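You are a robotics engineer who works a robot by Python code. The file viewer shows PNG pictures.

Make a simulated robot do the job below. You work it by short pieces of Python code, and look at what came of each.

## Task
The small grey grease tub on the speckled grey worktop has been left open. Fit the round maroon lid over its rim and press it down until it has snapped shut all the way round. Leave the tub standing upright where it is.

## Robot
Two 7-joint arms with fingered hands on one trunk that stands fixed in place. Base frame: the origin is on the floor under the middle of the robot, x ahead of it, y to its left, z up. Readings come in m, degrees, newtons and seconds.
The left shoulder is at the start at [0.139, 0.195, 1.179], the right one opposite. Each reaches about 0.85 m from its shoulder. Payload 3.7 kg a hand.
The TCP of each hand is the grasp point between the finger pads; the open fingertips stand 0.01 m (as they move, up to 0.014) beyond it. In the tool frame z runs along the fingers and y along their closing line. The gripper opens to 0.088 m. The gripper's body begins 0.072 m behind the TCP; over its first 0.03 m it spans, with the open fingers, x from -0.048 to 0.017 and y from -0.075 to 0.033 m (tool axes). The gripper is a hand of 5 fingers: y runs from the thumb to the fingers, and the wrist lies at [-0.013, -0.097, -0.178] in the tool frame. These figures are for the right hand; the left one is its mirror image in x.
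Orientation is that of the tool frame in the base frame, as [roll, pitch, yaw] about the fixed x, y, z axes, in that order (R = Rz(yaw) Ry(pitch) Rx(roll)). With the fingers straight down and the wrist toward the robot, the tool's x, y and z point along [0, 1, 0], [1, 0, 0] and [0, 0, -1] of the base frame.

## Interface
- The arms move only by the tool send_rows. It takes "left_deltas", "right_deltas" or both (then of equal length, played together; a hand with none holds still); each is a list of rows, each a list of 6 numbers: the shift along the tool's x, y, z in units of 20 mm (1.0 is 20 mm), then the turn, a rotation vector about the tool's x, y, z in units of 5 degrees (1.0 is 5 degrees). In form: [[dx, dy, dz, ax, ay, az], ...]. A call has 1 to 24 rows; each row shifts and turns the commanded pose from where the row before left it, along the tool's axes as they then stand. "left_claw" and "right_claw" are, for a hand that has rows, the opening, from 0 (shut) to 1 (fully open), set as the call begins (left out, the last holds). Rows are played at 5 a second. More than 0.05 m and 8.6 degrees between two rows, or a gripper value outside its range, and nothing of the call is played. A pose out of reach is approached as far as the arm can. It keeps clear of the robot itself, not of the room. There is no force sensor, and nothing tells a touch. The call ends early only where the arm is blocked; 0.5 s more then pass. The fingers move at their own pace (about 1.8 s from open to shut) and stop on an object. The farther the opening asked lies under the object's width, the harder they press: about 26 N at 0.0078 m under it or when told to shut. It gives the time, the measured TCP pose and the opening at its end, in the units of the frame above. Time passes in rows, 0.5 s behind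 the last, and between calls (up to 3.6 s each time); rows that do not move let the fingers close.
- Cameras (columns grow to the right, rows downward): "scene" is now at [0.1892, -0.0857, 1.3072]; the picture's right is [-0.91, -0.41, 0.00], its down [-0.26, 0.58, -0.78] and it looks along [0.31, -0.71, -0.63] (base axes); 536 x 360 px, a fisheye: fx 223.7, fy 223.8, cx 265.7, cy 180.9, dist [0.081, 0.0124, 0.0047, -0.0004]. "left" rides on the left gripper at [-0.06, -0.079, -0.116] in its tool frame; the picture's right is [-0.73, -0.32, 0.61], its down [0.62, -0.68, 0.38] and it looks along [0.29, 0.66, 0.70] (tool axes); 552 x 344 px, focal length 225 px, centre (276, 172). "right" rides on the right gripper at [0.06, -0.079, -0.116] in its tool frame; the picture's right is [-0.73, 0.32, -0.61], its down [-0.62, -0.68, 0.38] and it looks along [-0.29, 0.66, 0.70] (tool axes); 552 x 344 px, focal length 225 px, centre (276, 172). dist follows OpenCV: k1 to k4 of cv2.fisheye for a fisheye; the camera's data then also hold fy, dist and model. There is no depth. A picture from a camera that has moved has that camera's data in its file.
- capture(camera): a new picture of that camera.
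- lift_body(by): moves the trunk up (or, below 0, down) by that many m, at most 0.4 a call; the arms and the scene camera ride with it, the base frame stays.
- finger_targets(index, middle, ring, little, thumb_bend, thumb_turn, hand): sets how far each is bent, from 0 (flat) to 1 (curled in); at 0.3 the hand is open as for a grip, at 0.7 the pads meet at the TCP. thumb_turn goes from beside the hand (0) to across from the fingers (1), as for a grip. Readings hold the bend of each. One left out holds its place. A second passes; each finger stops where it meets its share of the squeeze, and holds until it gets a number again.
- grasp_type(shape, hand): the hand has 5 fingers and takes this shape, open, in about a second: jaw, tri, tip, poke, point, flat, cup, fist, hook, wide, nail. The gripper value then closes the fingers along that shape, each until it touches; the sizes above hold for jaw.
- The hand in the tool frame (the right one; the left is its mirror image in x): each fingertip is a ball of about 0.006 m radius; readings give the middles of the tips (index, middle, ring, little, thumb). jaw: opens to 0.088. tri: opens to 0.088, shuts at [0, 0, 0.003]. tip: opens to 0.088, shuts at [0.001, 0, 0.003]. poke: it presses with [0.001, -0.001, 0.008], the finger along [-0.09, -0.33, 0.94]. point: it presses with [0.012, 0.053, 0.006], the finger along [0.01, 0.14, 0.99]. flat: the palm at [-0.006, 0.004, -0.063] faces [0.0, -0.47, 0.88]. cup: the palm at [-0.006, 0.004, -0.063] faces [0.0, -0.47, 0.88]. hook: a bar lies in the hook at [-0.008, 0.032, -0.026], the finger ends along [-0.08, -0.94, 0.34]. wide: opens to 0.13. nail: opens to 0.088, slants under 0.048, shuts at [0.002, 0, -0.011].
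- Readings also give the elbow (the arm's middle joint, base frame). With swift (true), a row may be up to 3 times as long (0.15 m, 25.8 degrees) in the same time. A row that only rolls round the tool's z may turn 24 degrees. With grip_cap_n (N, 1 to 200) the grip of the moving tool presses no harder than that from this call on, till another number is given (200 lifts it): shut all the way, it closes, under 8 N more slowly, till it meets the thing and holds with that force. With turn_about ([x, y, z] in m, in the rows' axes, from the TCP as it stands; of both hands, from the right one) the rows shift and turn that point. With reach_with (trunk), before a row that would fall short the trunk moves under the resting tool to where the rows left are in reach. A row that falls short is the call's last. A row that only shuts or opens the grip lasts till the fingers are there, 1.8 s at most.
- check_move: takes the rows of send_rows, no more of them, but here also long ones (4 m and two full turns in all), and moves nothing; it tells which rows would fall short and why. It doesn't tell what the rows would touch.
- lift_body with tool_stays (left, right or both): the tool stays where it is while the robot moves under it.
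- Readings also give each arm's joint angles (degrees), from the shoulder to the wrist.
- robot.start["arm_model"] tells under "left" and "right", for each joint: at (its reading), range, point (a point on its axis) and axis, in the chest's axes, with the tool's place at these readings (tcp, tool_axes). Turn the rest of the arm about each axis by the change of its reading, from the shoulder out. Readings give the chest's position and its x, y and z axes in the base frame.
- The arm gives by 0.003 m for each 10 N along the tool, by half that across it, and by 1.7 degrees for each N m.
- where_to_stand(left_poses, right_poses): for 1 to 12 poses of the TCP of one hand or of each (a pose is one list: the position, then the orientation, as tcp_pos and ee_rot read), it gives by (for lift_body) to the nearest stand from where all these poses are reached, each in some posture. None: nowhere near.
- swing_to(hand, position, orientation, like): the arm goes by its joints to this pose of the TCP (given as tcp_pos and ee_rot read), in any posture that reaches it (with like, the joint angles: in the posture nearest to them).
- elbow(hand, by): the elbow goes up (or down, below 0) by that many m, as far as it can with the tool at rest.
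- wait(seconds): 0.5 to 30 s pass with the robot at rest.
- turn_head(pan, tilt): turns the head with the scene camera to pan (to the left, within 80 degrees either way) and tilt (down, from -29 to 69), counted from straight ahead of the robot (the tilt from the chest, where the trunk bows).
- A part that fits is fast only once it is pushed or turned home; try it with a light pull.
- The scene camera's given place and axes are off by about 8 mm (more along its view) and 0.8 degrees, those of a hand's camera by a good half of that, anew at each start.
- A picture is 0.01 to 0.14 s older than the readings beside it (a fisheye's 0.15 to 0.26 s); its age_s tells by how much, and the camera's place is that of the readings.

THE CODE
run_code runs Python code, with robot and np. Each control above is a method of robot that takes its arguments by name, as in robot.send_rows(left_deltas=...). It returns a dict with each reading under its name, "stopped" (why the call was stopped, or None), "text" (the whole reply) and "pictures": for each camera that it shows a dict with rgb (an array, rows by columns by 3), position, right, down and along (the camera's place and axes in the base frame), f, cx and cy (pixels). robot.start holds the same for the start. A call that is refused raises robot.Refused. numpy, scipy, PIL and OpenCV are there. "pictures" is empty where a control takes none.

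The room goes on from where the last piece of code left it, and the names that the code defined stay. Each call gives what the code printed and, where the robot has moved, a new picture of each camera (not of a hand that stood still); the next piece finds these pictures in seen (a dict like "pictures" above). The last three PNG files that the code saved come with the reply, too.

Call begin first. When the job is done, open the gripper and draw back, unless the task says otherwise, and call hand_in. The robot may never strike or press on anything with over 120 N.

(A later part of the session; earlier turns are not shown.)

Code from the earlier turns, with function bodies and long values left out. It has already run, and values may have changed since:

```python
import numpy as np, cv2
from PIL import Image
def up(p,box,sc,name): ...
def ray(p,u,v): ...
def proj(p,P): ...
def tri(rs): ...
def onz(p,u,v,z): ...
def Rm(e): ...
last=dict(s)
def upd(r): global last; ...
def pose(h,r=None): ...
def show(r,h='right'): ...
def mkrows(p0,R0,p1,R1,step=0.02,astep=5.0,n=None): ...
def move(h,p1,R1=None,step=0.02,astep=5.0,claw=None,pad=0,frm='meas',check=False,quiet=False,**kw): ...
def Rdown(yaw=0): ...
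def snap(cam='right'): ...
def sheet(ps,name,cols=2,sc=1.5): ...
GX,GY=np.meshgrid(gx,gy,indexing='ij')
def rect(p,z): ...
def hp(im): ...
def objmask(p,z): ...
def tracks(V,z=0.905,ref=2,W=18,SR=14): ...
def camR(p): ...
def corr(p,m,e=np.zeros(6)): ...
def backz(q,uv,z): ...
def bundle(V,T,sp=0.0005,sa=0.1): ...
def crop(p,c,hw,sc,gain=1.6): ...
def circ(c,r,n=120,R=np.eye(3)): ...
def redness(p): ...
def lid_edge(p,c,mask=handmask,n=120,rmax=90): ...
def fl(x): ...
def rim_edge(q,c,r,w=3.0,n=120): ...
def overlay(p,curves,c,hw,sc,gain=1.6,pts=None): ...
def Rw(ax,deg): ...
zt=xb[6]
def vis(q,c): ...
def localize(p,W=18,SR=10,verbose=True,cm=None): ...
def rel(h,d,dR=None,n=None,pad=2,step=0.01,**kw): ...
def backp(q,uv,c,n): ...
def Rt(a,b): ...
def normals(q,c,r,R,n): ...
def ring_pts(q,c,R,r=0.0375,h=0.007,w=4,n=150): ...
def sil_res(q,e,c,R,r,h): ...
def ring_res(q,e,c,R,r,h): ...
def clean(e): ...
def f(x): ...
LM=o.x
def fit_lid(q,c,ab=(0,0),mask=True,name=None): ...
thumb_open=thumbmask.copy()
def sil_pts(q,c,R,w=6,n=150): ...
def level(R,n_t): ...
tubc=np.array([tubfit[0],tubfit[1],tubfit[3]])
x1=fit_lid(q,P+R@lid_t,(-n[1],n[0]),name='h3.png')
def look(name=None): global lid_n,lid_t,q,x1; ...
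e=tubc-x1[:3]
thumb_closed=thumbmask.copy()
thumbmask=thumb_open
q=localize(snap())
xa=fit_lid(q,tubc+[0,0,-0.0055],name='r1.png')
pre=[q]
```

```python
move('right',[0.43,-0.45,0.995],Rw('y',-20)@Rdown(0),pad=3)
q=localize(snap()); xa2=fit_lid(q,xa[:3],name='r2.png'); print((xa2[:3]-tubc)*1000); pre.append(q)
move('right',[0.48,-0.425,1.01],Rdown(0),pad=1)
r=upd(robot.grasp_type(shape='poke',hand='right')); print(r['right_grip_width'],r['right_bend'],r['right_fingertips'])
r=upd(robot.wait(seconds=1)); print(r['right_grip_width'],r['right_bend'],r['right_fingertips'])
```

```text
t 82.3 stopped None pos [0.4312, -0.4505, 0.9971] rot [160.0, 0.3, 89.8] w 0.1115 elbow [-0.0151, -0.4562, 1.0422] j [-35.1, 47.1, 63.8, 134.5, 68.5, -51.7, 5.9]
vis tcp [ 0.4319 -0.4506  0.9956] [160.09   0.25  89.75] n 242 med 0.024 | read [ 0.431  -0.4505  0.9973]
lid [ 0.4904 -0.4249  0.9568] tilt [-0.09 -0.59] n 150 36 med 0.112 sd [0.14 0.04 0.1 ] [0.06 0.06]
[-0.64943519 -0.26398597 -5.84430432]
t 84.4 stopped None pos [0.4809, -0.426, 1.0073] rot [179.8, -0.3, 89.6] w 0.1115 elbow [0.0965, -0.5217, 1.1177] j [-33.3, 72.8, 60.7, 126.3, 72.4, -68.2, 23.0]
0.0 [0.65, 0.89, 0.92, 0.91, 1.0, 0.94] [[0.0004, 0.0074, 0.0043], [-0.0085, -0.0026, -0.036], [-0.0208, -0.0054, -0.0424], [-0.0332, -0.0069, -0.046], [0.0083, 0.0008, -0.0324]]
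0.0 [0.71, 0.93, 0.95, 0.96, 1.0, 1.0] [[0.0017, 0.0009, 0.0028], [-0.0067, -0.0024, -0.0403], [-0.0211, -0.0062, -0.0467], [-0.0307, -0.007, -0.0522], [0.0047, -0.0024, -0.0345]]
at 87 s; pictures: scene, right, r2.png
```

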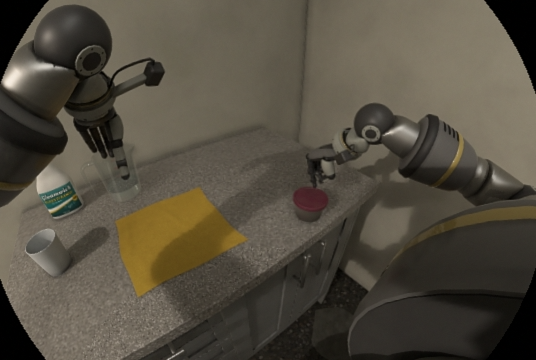

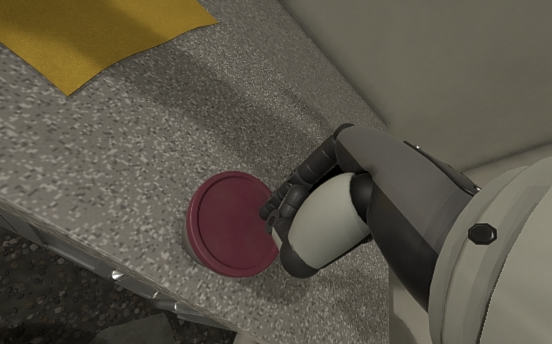

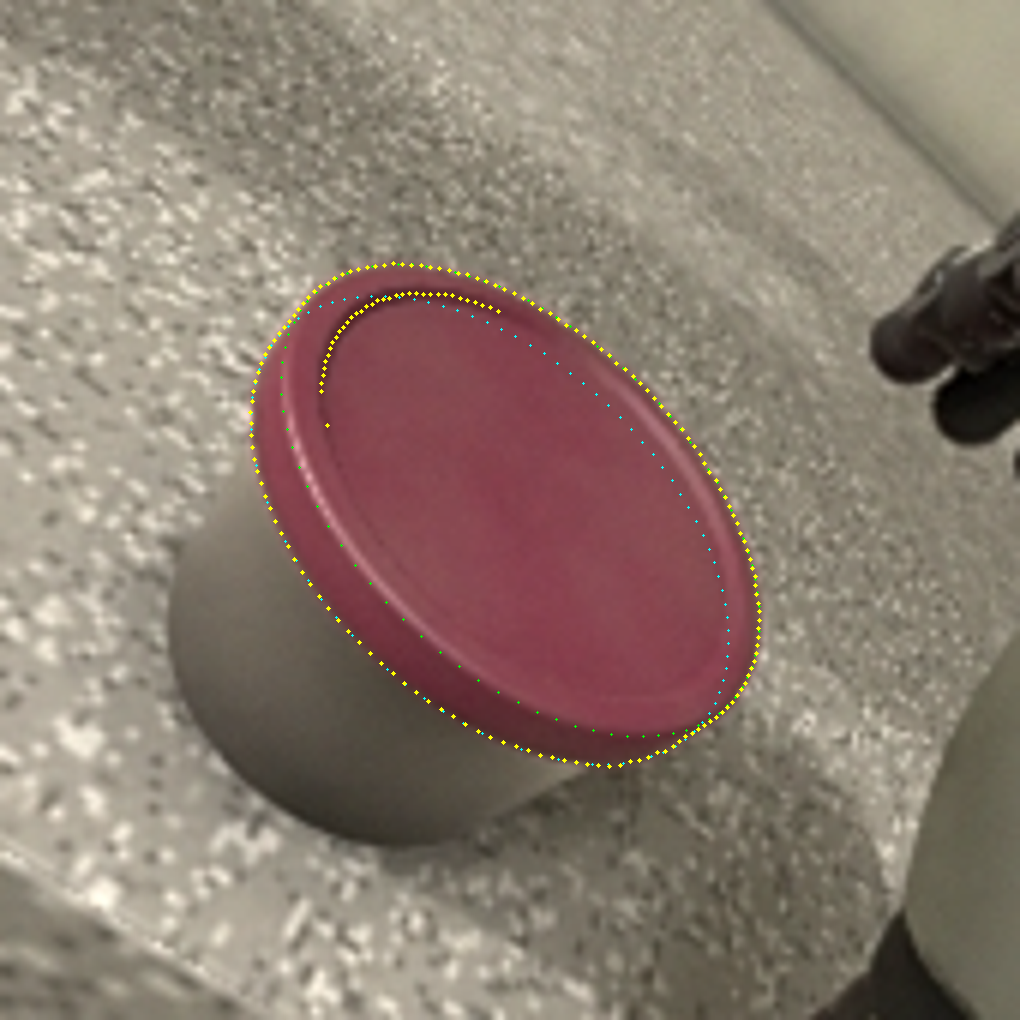

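```python
lidxy=np.array([0.4904,-0.4248])
thumb_poke=np.zeros((344,552),np.uint8)
cv2.fillPoly(thumb_poke,[np.array([(335,120),(380,160),(380,250),(318,278),(296,284),(274,272),(268,236),(254,220),(262,200),(290,168)])],1)
thumbmask=thumb_poke
tip=np.array([0.001,0.0,0.0028])
Pp=np.array([lidxy[0],lidxy[1],0.9648+0.006])-Rdown(0)@tip
move('right',Pp+[0,0,0.012],Rdown(0),step=0.01,pad=3,grip_cap_n=200)
def state(name=None):
    global q,xs
    q=localize(snap()); P,R=q['T']; t=P+R@q['tips'][0]
    print('tip',q['tips'][0],'world',t.round(4),'bend',last['right_bend'])
    xs=fit_lid(q,xa[:3],name=name)
state()
z0=q['T'][0][2]; zc=z0
rel('right',np.append(Pp[:2]-q['T'][0][:2],Pp[2]+0.001-z0),step=0.003,pad=3); zc=Pp[2]+0.001; state()
rel('right',[0,0,-0.005],step=0.0015,pad=3); zc-=0.005; state('p1.png'); print('cmd z',zc,'F~',(q['T'][0][2]-zc)/0.0003)
```

```text
t 88.2 stopped None pos [0.4912, -0.4256, 0.987] rot [-179.9, 0.0, 90.3] w 0.0 elbow [0.1026, -0.5228, 1.1235] j [-34.2, 74.5, 56.8, 124.7, 70.0, -64.0, 23.6]
vis tcp [ 0.4909 -0.4254  0.986 ] [-179.92    0.1    90.23] n 249 med 0.016 | read [ 0.4911 -0.4255  0.9871]
tip [0.0017 0.0009 0.0028] world [ 0.4918 -0.4237  0.9832] bend [0.71, 0.93, 0.95, 0.96, 1.0, 1.0]
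lid [ 0.4898 -0.4248  0.9572] tilt [0.6  0.34] n 105 55 med 0.104 sd [0.07 0.05 0.12] [0.24 0.13]
t 90.2 stopped None pos [0.4898, -0.4254, 0.975] rot [-179.9, 0.0, 90.3] w 0.0 elbow [0.0968, -0.5201, 1.118] j [-34.7, 73.8, 55.4, 124.7, 68.8, -62.6, 23.5]
vis tcp [ 0.4893 -0.4264  0.9753] [-179.93    0.1    90.23] n 243 med 0.015 | read [ 0.4898 -0.4254  0.9751]
tip [0.0017 0.0009 0.0028] world [ 0.4902 -0.4247  0.9725] bend [0.71, 0.93, 0.95, 0.96, 1.0, 1.0]
lid [ 0.4898 -0.4248  0.9572] tilt [0.41 0.28] n 101 59 med 0.113 sd [0.08 0.06 0.15] [0.26 0.13]
t 92.2 stopped None pos [0.4903, -0.4268, 0.9749] rot [179.8, 0.2, 90.2] w 0.0 elbow [0.1038, -0.5187, 1.1238] j [-36.0, 74.5, 55.1, 124.3, 68.2, -61.0, 24.1]
vis tcp [ 0.4904 -0.4261  0.9735] [179.81   0.14  90.22] n 241 med 0.014 | read [ 0.4901 -0.4267  0.975 ]
tip [ 0.0019 -0.0017  0.0024] world [ 0.4887 -0.4242  0.971 ] bend [0.71, 0.93, 0.95, 0.96, 1.0, 1.0]
lid [ 0.4893 -0.4242  0.9571] tilt [0.32 0.28] n 101 52 med 0.114 sd [0.07 0.06 0.13] [0.26 0.13]
cmd z 0.9696 F~ 12.838121202672545
at 93 s; pictures: scene, right, p1.png
```

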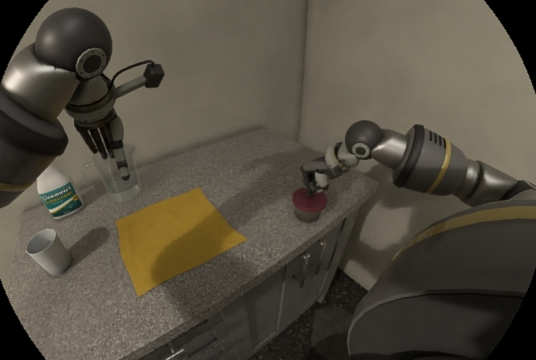

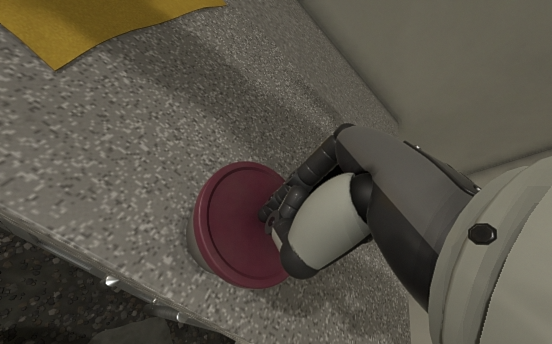

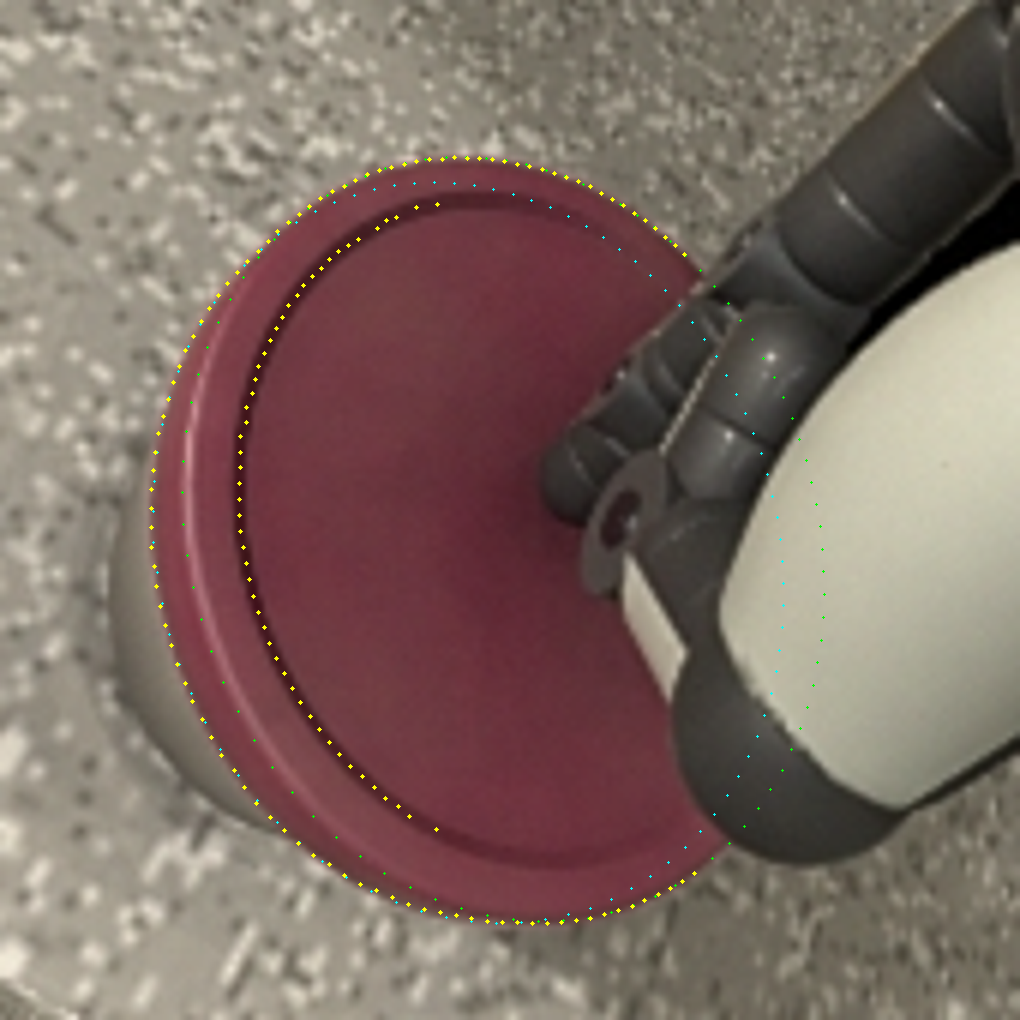

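```python
for i in range(2):
    r=rel('right',[0,0,-0.004],step=0.0015,pad=3); zc-=0.004; state(); print('cmd z',zc,'F~',(q['T'][0][2]-zc)/0.0003)
    if r['stopped']: break
```

```text
t 94.4 stopped None pos [0.4905, -0.4252, 0.9753] rot [179.4, 0.2, 90.3] w 0.0 elbow [0.1038, -0.5187, 1.1238] j [-35.9, 74.6, 54.9, 124.2, 68.0, -60.6, 24.2]
vis tcp [ 0.4909 -0.4254  0.9741] [179.43   0.13  90.27] n 241 med 0.015 | read [ 0.4907 -0.4257  0.9749]
tip [ 0.0023 -0.0008  0.0021] world [ 0.4901 -0.4232  0.972 ] bend [0.71, 0.93, 0.95, 0.96, 1.0, 1.0]
lid [ 0.49   -0.4237  0.9572] tilt [0.38 0.36] n 102 50 med 0.108 sd [0.07 0.06 0.13] [0.25 0.13]
cmd z 0.9656 F~ 28.296240523103904
t 96.6 stopped None pos [0.4907, -0.4255, 0.9745] rot [179.1, 0.2, 90.3] w 0.0 elbow [0.0982, -0.5223, 1.1267] j [-35.9, 74.5, 54.7, 124.2, 67.8, -60.3, 24.3]
vis tcp [ 0.4914 -0.4252  0.974 ] [179.16   0.14  90.29] n 243 med 0.015 | read [ 0.4907 -0.4253  0.975 ]
tip [ 0.002  -0.0008  0.0022] world [ 0.4906 -0.4232  0.9718] bend [0.72, 0.93, 0.95, 0.96, 1.0, 1.0]
lid [ 0.4902 -0.4234  0.9573] tilt [0.46 0.33] n 102 53 med 0.117 sd [0.07 0.06 0.13] [0.27 0.14]
cmd z 0.9616 F~ 41.3672538078369
at 97 s; pictures: scene
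```

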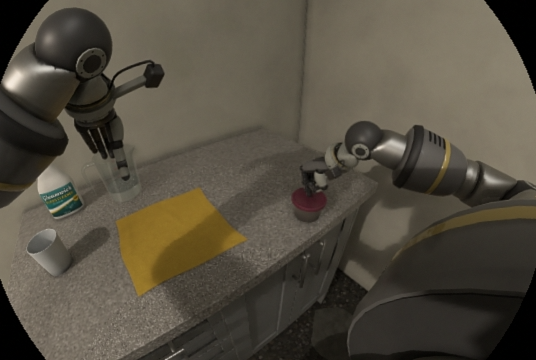

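```python
r=rel('right',[0,-0.0005,-0.004],step=0.0015,pad=4); zc-=0.004; state('p2.png'); print('cmd z',zc,'F~',(q['T'][0][2]-zc)/0.0003)
r=rel('right',[0,0,0.03],step=0.004,pad=3); zc+=0.03; state('p3.png'); print('cmd z',zc)
```

```text
t 99.0 stopped None pos [0.4927, -0.4249, 0.9735] rot [179.0, 0.0, 90.4] w 0.0 elbow [0.0982, -0.5223, 1.1267] j [-35.8, 74.5, 54.5, 124.0, 67.9, -59.8, 24.0]
vis tcp [ 0.4918 -0.4254  0.9736] [178.95   0.04  90.38] n 239 med 0.014 | read [ 0.4923 -0.4249  0.9736]
tip [ 0.002  -0.0023  0.0028] world [ 0.4895 -0.4234  0.9708] bend [0.71, 0.93, 0.95, 0.96, 1.0, 1.0]
lid [ 0.4904 -0.4235  0.9572] tilt [0.45 0.36] n 102 53 med 0.1 sd [0.07 0.05 0.12] [0.24 0.12]
cmd z 0.9576 F~ 53.31974586555285
t 102.4 stopped None pos [0.4902, -0.4265, 0.9883] rot [-179.8, 0.1, 90.4] w 0.0 elbow [0.1002, -0.5222, 1.1274] j [-34.4, 74.5, 56.6, 124.4, 70.1, -63.9, 23.4]
vis tcp [ 0.49   -0.4267  0.9867] [-179.95    0.1    90.24] n 252 med 0.014 | read [ 0.4902 -0.4271  0.9865]
tip [ 0.002  -0.0002  0.003 ] world [ 0.4898 -0.4247  0.9837] bend [0.71, 0.93, 0.95, 0.96, 1.0, 1.0]
lid [ 0.5092 -0.4277  0.9575] tilt [0.18 0.27] n 96 62 med 0.11 sd [0.15 0.06 0.24] [0.24 0.15]
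cmd z 0.9876
at 103 s; pictures: scene, right, p2.png, p3.png
```

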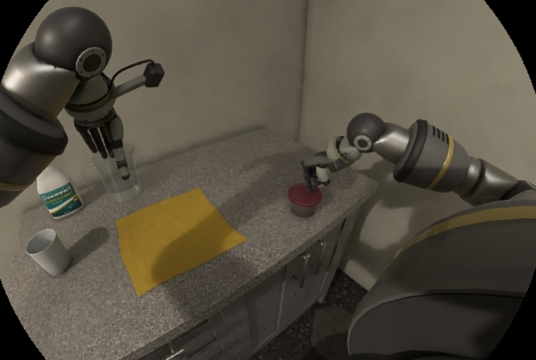

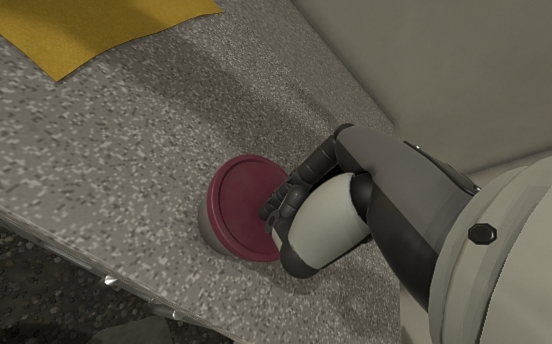

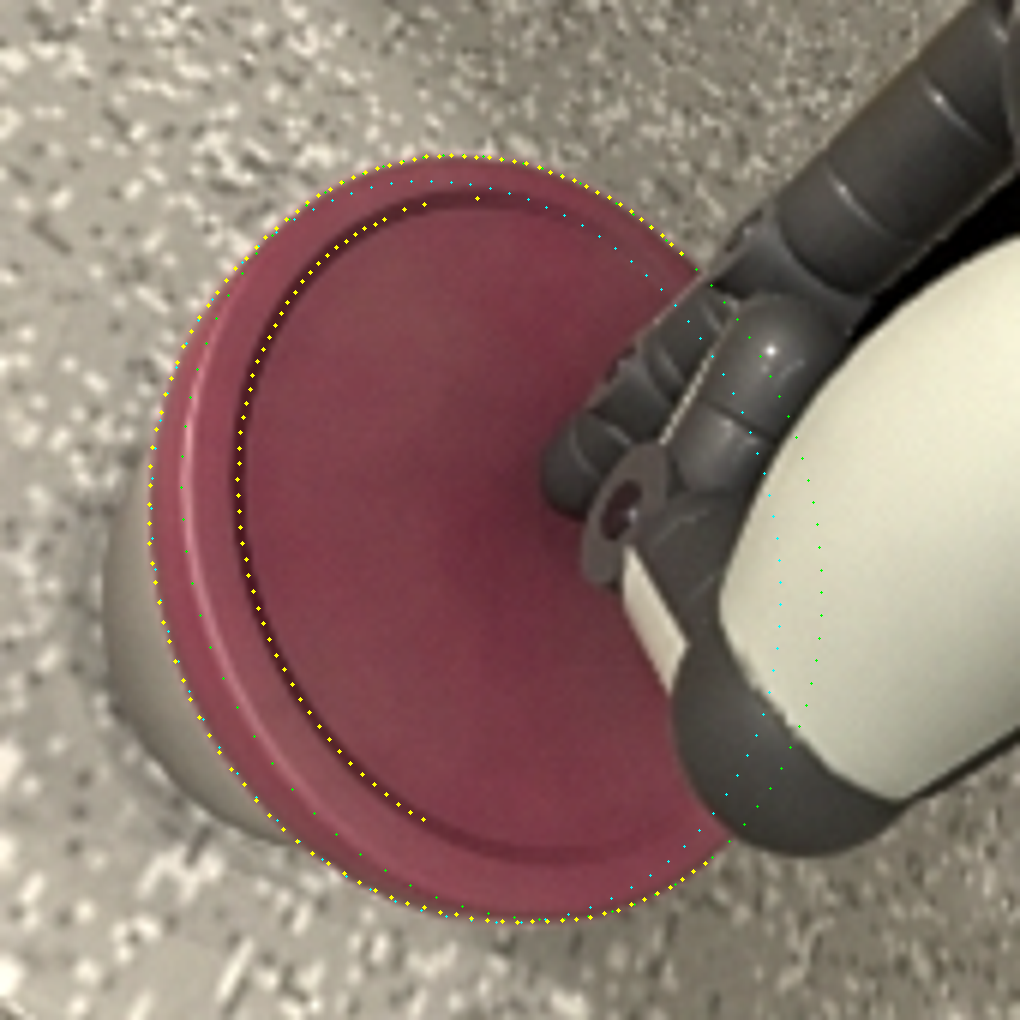

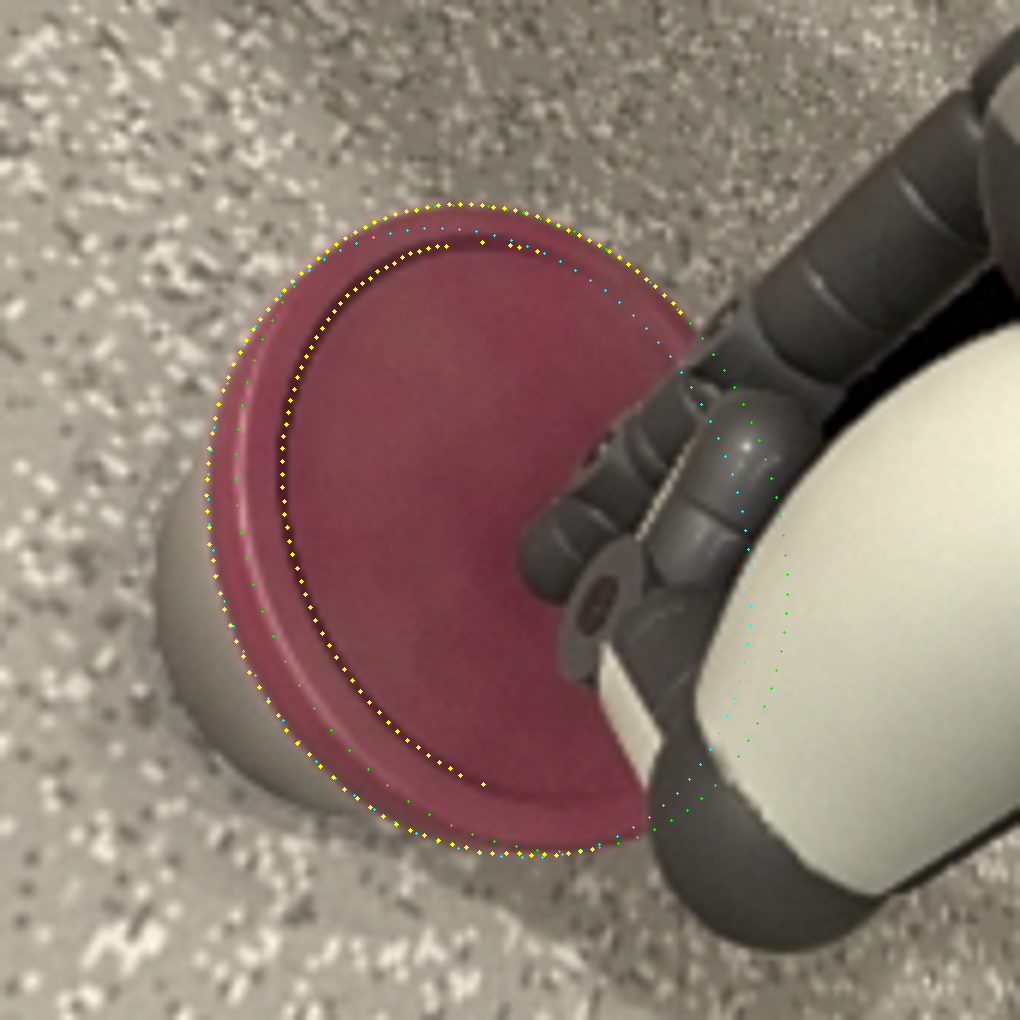

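```python
def objmask(p,z):
    m=np.ones(GX.shape,np.uint8); o=np.array(p['position'])
    for c in [(0.49,-0.424),tuple(tubnow)]:
        for rad,zz in [(0.05,0.968),(0.05,0.94),(0.042,zt)]:
            k=(o[2]-z)/(o[2]-zz); cc=o[:2]+(np.array(c)-o[:2])*k
            m[np.hypot(GX-cc[0],GY-cc[1])<rad*k]=0
    m[GX<0.435]=0; m[GY<-0.70]=0
    return m
tubnow=xs[:2].copy()
rel('right',[0,0,0.03],step=0.01,pad=1)
r=upd(robot.grasp_type(shape='wide',hand='right')); upd(robot.wait(seconds=1))
move('right',[0.45,-0.453,0.995],Rw('y',-20)@Rdown(0),pad=3,claw=0.85)
thumbmask=thumb_open
q=localize(snap()); xb2=fit_lid(q,xs[:3]); post=[q]
def base_fit(q,c,r=None,z=None):
    z=zt if z is None else z
    g=cv2.cvtColor(q['rgb'],cv2.COLOR_RGB2GRAY).astype(float)
    return None
Image.fromarray(np.hstack([overlay(qq,[(circ([c[0],c[1],zt],0.034,90),(0,255,255)),(circ([c[0],c[1],0.9568],LM[2],90),(0,255,0))],proj(qq,[c[0],c[1],0.945])[0],62,7) for qq,c in ((pre[1],xa2),(q,xb2))])).save('c1.png')
```

```text
t 103.8 stopped None pos [0.4895, -0.4267, 1.0179] rot [-179.8, 0.1, 90.4] w 0.0 elbow [0.1058, -0.5222, 1.1262] j [-31.9, 75.2, 60.0, 124.4, 73.4, -68.8, 22.7]
t 107.5 stopped None pos [0.4509, -0.4521, 0.9937] rot [160.0, -0.1, 89.9] w 0.1112 elbow [0.0027, -0.4707, 1.0444] j [-33.8, 50.7, 60.7, 132.0, 66.5, -50.2, 8.4]
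vis tcp [ 0.4507 -0.4519  0.9936] [159.98  -0.17  89.79] n 216 med 0.024 | read [ 0.4507 -0.452   0.9937]
lid [ 0.5099 -0.4278  0.9568] tilt [-0.03 -0.54] n 150 39 med 0.132 sd [0.14 0.04 0.1 ] [0.07 0.06]
at 108 s; pictures: scene, right, c1.png
```

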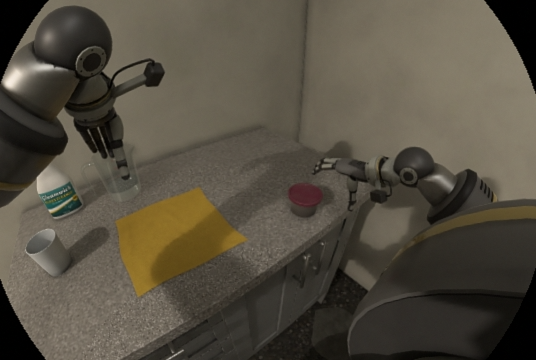

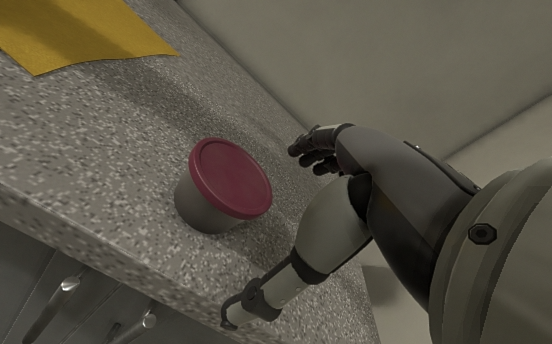

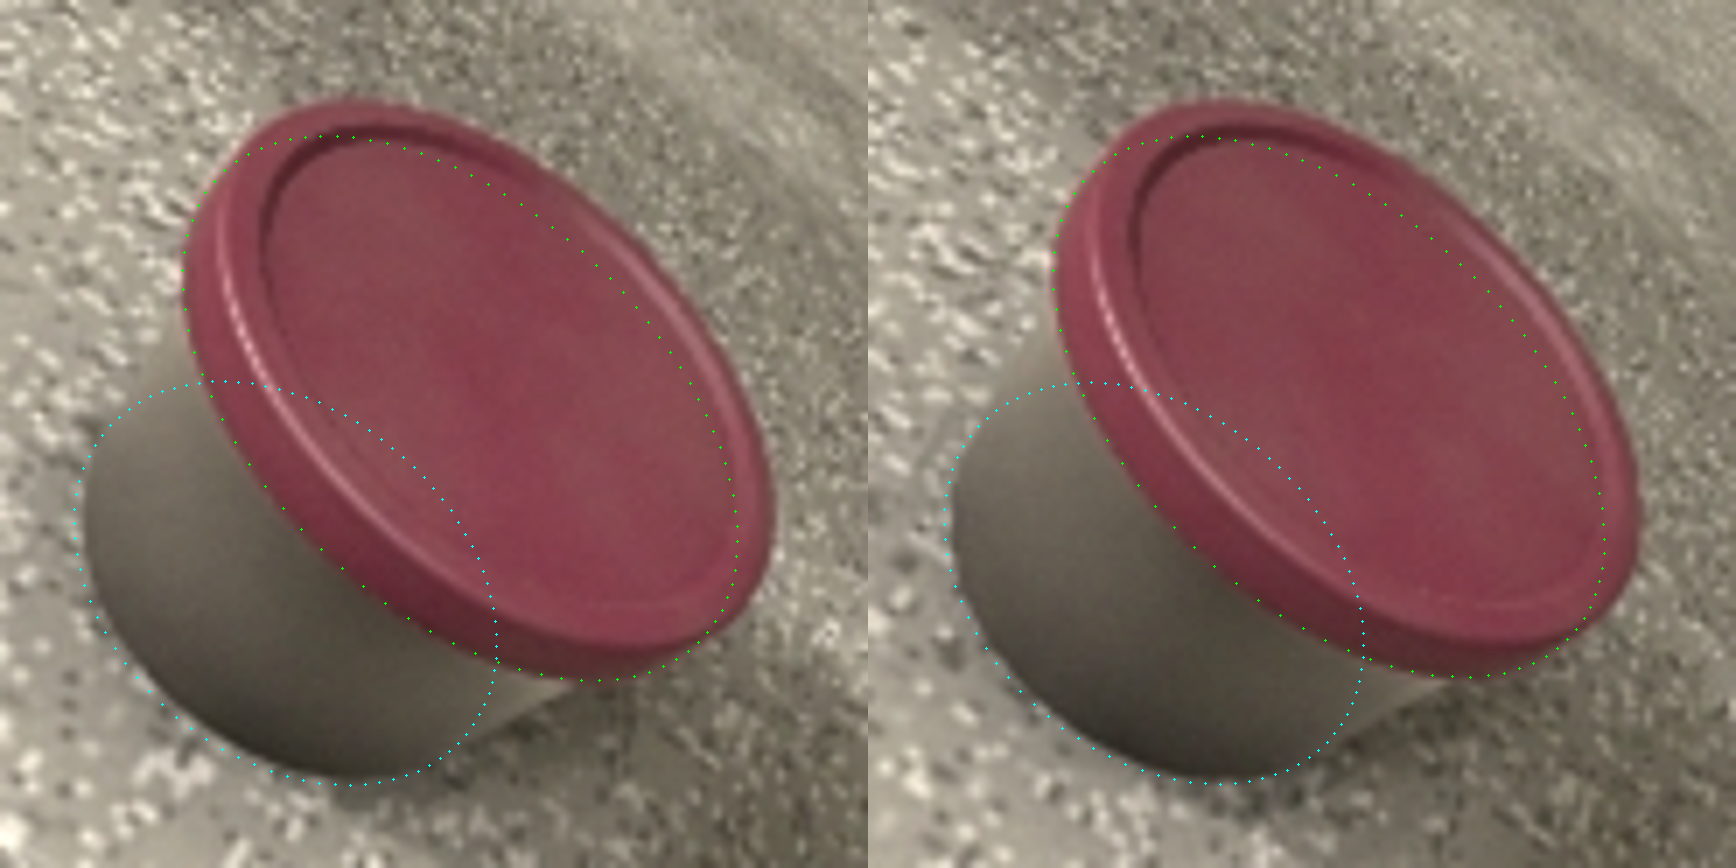

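```python
tubnow=xb2[:2].copy()
Rq=Rw('y',-0.5)@Rw('x',1.5)@Rdown(0)
Pq=np.array([tubnow[0],tubnow[1],0.9568])-Rq@np.array([-0.005,0.0003,0.008])
move('right',[0.46,-0.43,1.01],Rq,step=0.01,pad=0)
move('right',Pq+[0,0,0.03],Rq,step=0.01,pad=3)
q=localize(snap())
rel('right',Pq+[0,0,0.012]-q['T'][0],step=0.005,pad=3); q=localize(snap())
rel('right',Pq-q['T'][0],step=0.004,pad=3); q=localize(snap()); print(Pq)
r=upd(robot.send_rows(right_deltas=[[0]*6]*4,right_claw=0.72,grip_cap_n=10))
r=upd(robot.send_rows(right_deltas=[[0]*6]*8,right_claw=0.4,grip_cap_n=10)); show(r); print(r['right_fingertips'])
thumbmask=thumb_closed
qa=localize(snap()); xq=fit_lid(qa,xb2[:3])
rel('right',[0,0,0.005],step=0.001,pad=3)
qb=localize(snap()); xq2=fit_lid(qb,xq[:3]+[0,0,0.005])
Image.fromarray(np.hstack([overlay(qq,[(circ([xq[0],xq[1],zt],0.0333,90),(0,255,255))],(240,235),60,7) for qq in (qa,qb)])).save('c2.png')
```

```text
t 109.3 stopped None pos [0.4597, -0.4297, 1.0118] rot [179.3, -1.6, 89.9] w 0.1112 elbow [0.0727, -0.5141, 1.1058] j [-34.0, 68.1, 63.9, 127.9, 74.7, -69.8, 19.6]
t 111.1 stopped None pos [0.5101, -0.4243, 0.993] rot [179.6, -1.2, 89.9] w 0.1112 elbow [0.1177, -0.5266, 1.1408] j [-34.7, 78.8, 55.8, 121.2, 71.7, -61.2, 25.3]
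vis tcp [ 0.5106 -0.424   0.9932] [179.63  -1.19  89.91] n 225 med 0.019 | read [ 0.5102 -0.4243  0.9928]
t 113.7 stopped None pos [0.5099, -0.4232, 0.977] rot [179.6, -1.2, 89.9] w 0.1112 elbow [0.1142, -0.5264, 1.136] j [-35.5, 78.4, 53.6, 121.6, 69.7, -58.9, 26.1]
vis tcp [ 0.5089 -0.4224  0.9775] [179.63  -1.2   89.91] n 215 med 0.019 | read [ 0.5099 -0.4231  0.9771]
t 115.7 stopped None pos [0.5101, -0.423, 0.966] rot [179.6, -1.2, 89.9] w 0.1112 elbow [0.1176, -0.5253, 1.1364] j [-36.0, 78.4, 51.9, 121.2, 68.4, -56.9, 26.5]
vis tcp [ 0.5095 -0.423   0.9657] [179.62  -1.2   89.9 ] n 210 med 0.014 | read [ 0.5101 -0.4229  0.9661]
[ 0.5095266  -0.42302418  0.96492522]
t 120.4 stopped None pos [0.5104, -0.4221, 0.9673] rot [179.8, -1.2, 89.9] w 0.0852 elbow [0.116, -0.5262, 1.1358] j [-36.0, 78.5, 52.0, 121.1, 68.5, -57.1, 26.5]
[[0.0055, 0.0466, 0.0034], [-0.0088, 0.0469, 0.0027], [-0.0227, 0.0465, -0.0007], [-0.0359, 0.0412, -0.0135], [0.0009, -0.0488, 0.0016]]
vis tcp [ 0.5096 -0.4227  0.9667] [179.67  -1.22  89.89] n 209 med 0.017 | read [ 0.5104 -0.4221  0.9673]
lid [ 0.5099 -0.4275  0.9572] tilt [0.95 0.16] n 95 43 med 0.106 sd [0.09 0.06 0.12] [0.2  0.13]
t 122.9 stopped None pos [0.5094, -0.4229, 0.9704] rot [179.6, -1.1, 89.9] w 0.0857 elbow [0.1135, -0.5258, 1.1389] j [-35.7, 78.3, 52.4, 121.2, 68.9, -57.6, 26.2]
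vis tcp [ 0.5095 -0.4233  0.9694] [179.63  -1.21  89.91] n 212 med 0.016 | read [ 0.5094 -0.4229  0.9704]
lid [ 0.5098 -0.4288  0.9587] tilt [ 0.37 -0.11] n 95 44 med 0.123 sd [0.09 0.06 0.12] [0.21 0.15]
at 124 s; pictures: scene, right, c2.png
```

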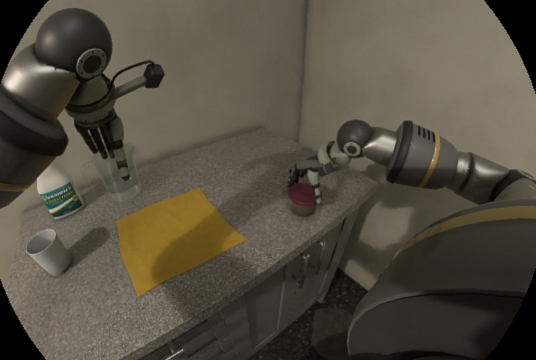

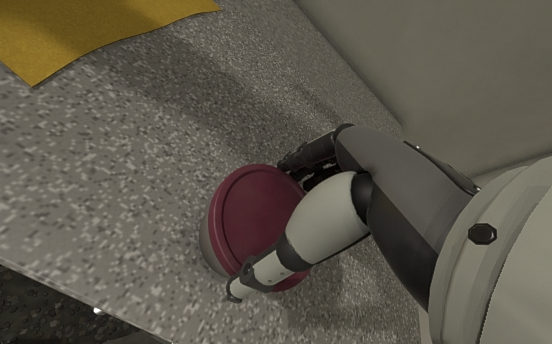

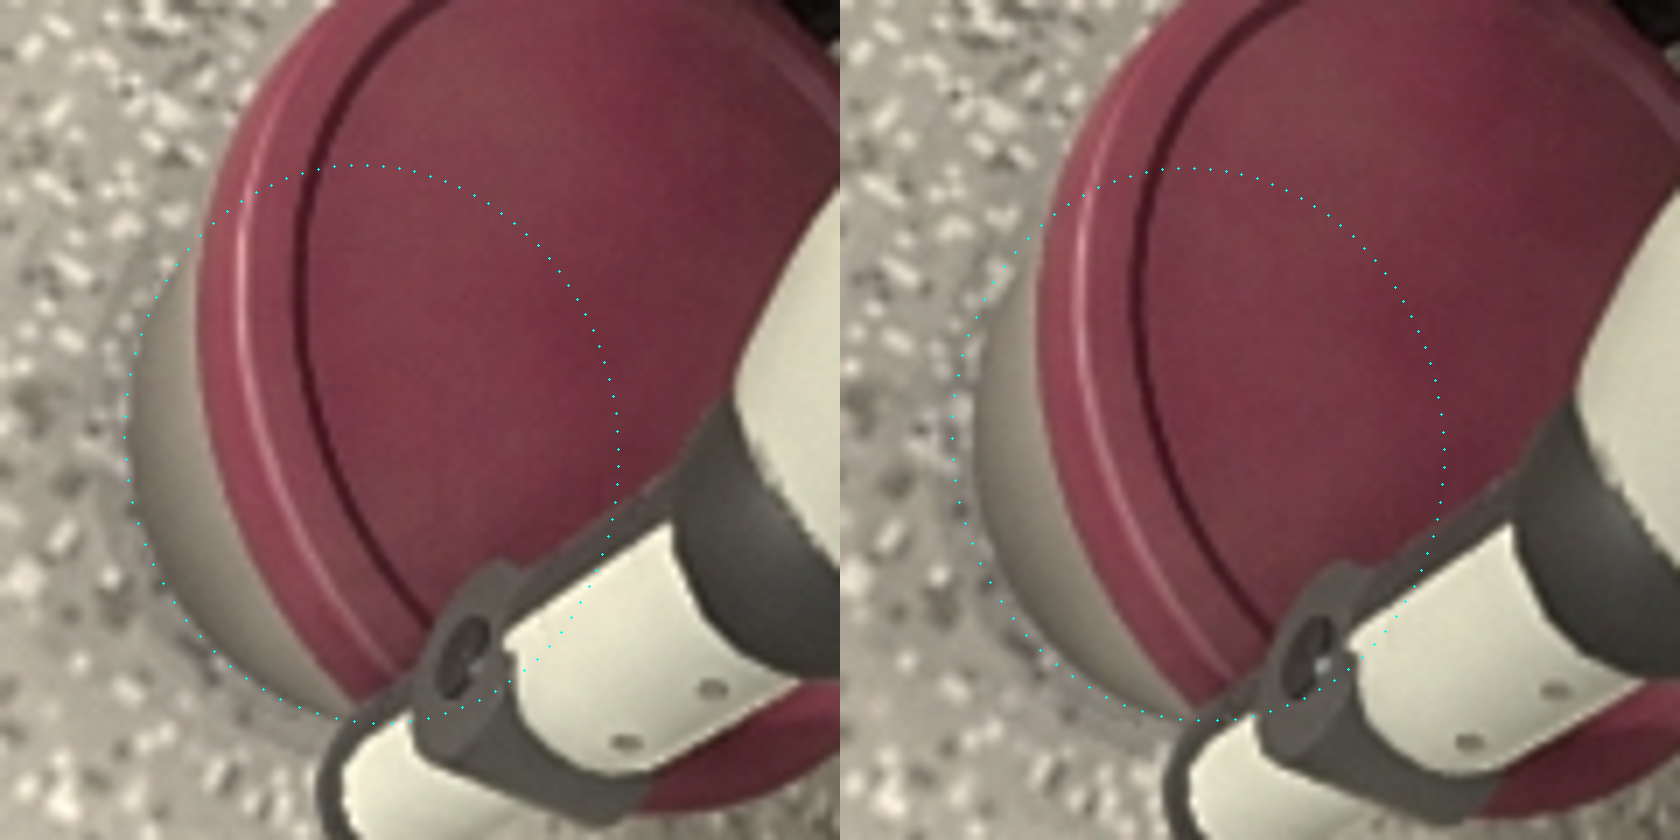

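```python
rel('right',[0,0,0.005],step=0.001,pad=3)
qc=localize(snap()); xq3=fit_lid(qc,xq2[:3]+[0,0,0.004])
Image.fromarray(np.hstack([overlay(qq,[(circ([xq[0],xq[1],zt],0.0333,90),(0,255,255)),(circ([xx[0],xx[1],zt+xx[2]-xq[2]],0.0333,90),(255,255,0))],(240,235),60,7) for qq,xx in ((qa,xq),(qc,xq3))])).save('c3.png')
```

```text
t 125.9 stopped None pos [0.5091, -0.4226, 0.9759] rot [179.8, -1.2, 90.0] w 0.0808 elbow [0.1155, -0.5207, 1.1388] j [-35.2, 78.3, 52.9, 121.3, 69.4, -58.5, 26.0]
vis tcp [ 0.5095 -0.4234  0.9744] [179.64  -1.21  89.91] n 214 med 0.017 | read [ 0.5091 -0.4226  0.9759]
lid [ 0.5102 -0.4279  0.9638] tilt [ 3.15 -0.48] n 93 43 med 0.118 sd [0.09 0.06 0.12] [0.23 0.14]
at 126 s; pictures: scene, right, c3.png
```

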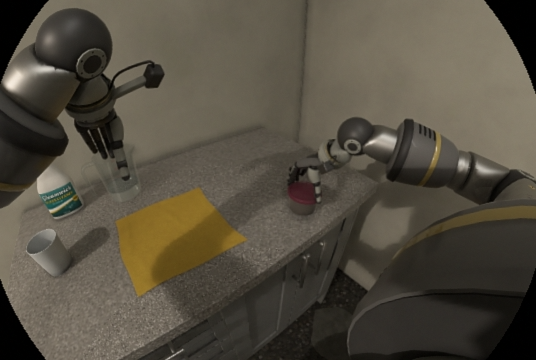

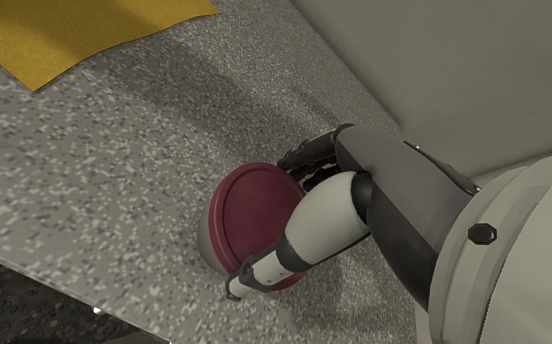

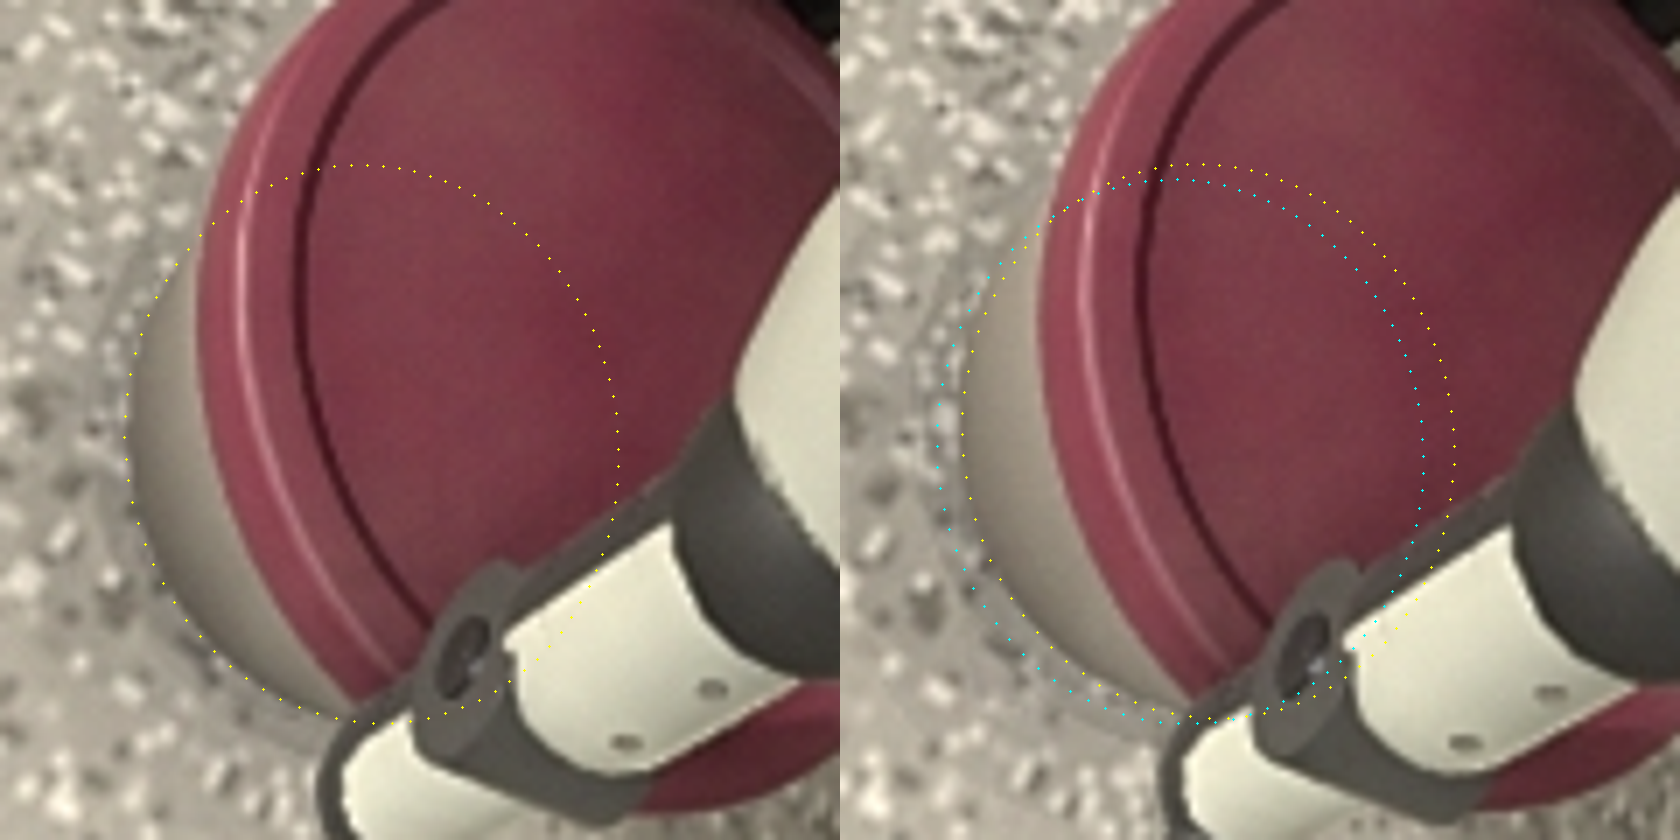

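```python
rel('right',[tubc[0]-xq3[0],tubc[1]-xq3[1]-0.001,0],step=0.003,pad=2)
qd=localize(snap()); xq4=fit_lid(qd,[tubc[0],tubc[1],xq3[2]],xq3[3:])
rel('right',[(tubc[0]-xq4[0])*0.7,0,0.9568-xq4[2]-0.001],step=0.0015,pad=3)
qe=localize(snap()); xq5=fit_lid(qe,[tubc[0],tubc[1],0.957])
Image.fromarray(overlay(qe,[(circ([tubc[0],tubc[1],zt],0.0333,90),(0,255,255))],(250,230),75,6)).save('c4.png')
```

```text
t 128.6 stopped None pos [0.4907, -0.4219, 0.9763] rot [179.9, -1.2, 90.0] w 0.04 elbow [0.0954, -0.5242, 1.1282] j [-35.0, 74.5, 54.5, 124.4, 69.0, -61.1, 24.8]
vis tcp [ 0.4909 -0.4215  0.975 ] [179.57  -1.17  89.9 ] n 233 med 0.015 | read [ 0.4907 -0.4218  0.9759]
lid [ 0.504  -0.4249  0.9597] tilt [-0.11  1.33] n 68 57 med 0.081 sd [0.5  0.08 0.8 ] [0.47 0.32]
t 131.6 stopped None pos [0.4843, -0.4196, 0.976] rot [179.0, -0.9, 89.9] w 0.0532 elbow [0.0887, -0.5211, 1.119] j [-35.1, 72.4, 54.9, 125.9, 68.2, -61.4, 24.3]
vis tcp [ 0.4837 -0.4212  0.9749] [179.03  -1.    89.96] n 234 med 0.015 | read [ 0.4842 -0.4197  0.9759]
lid [ 0.4962 -0.4238  0.9599] tilt [-0.34  1.37] n 68 54 med 0.075 sd [0.49 0.08 0.77] [0.44 0.3 ]
at 132 s; pictures: scene, right, c4.png
```

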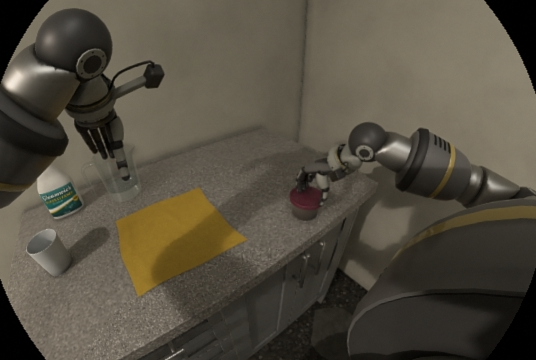

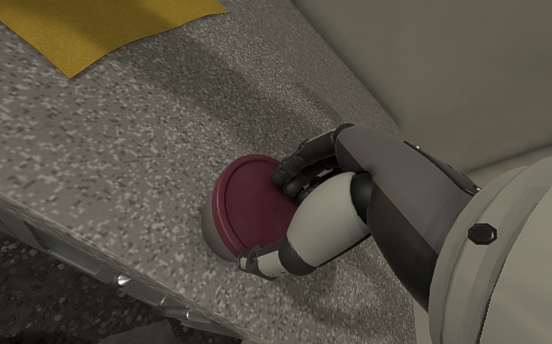

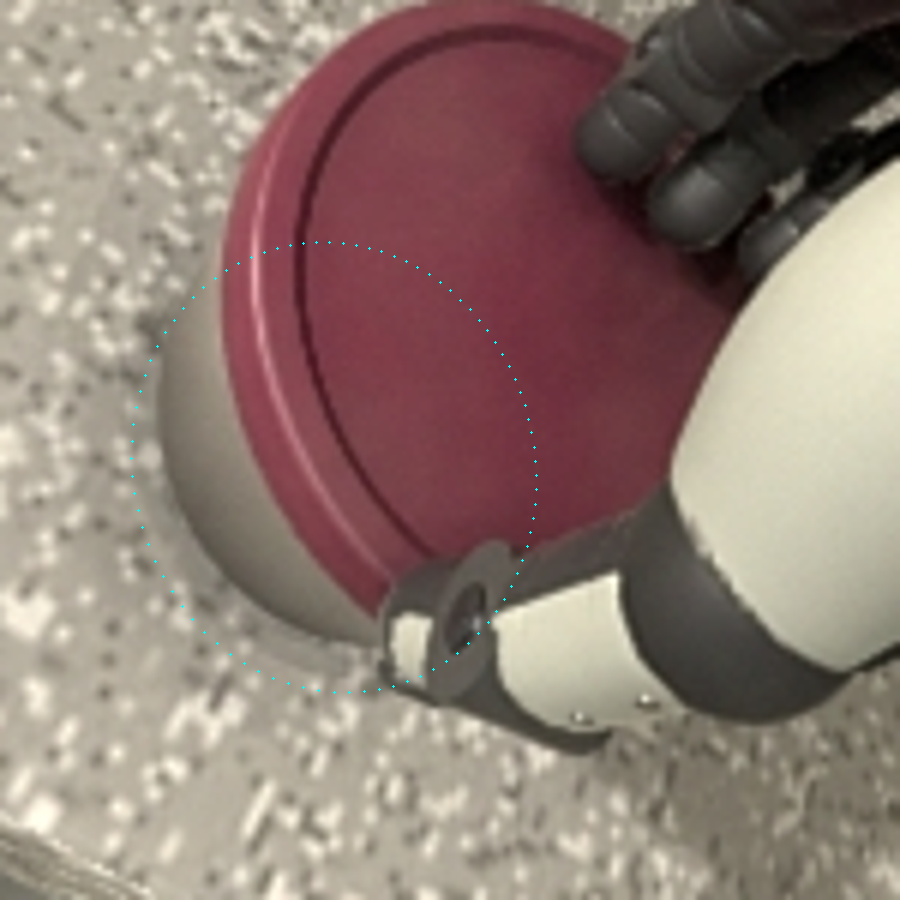

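```python
print(last['right_fingertips'])
rel('right',[0,0,0.01],step=0.001,pad=1)
rel('right',[0,0,0.025],step=0.006,pad=1)
tubnow=np.array([0.498,-0.424]); thumbmask=thumb_open
move('right',[0.44,-0.45,0.997],Rw('y',-20)@Rdown(0),step=0.012,pad=4,claw=0.85)
q=localize(snap()); xf=fit_lid(q,[0.498,-0.424,0.9568]); print((xf[:3]-tubc)*1000)
Image.fromarray(overlay(q,[(circ([tubc[0],tubc[1],zt],0.0333,90),(0,255,255)),(circ([xf[0],xf[1],zt],0.0333,90),(255,255,0))],proj(q,[xf[0],xf[1],0.945])[0],65,7)).save('c5.png')
```

```text
[[0.0045, 0.0328, 0.0032], [-0.0094, 0.0314, 0.0031], [-0.0228, 0.0318, 0.0003], [-0.0353, 0.034, -0.0103], [0.0002, -0.0328, 0.0031]]
t 134.6 stopped None pos [0.4822, -0.4212, 0.9811] rot [179.6, -1.2, 89.9] w 0.0534 elbow [0.0912, -0.5172, 1.1196] j [-34.6, 72.5, 55.8, 126.0, 69.4, -63.0, 24.1]
t 136.0 stopped None pos [0.4831, -0.4218, 1.0064] rot [179.7, -1.2, 89.9] w 0.0534 elbow [0.0941, -0.5239, 1.1231] j [-32.7, 73.1, 58.9, 125.9, 72.4, -67.1, 23.4]
t 137.9 stopped None pos [0.4384, -0.4506, 0.9975] rot [159.9, 0.0, 90.2] w 0.1087 elbow [-0.0076, -0.4635, 1.0496] j [-35.7, 49.0, 63.1, 133.5, 68.3, -50.2, 6.8]
vis tcp [ 0.4395 -0.45    0.9961] [159.92  -0.06  90.21] n 228 med 0.024 | read [ 0.4384 -0.4506  0.9975]
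lid [ 0.4963 -0.4248  0.957 ] tilt [-0.05 -0.53] n 150 38 med 0.102 sd [0.13 0.05 0.1 ] [0.06 0.06]
[ 5.25646771 -0.15953903 -5.652637  ]
at 138 s; pictures: scene, right, c5.png
```

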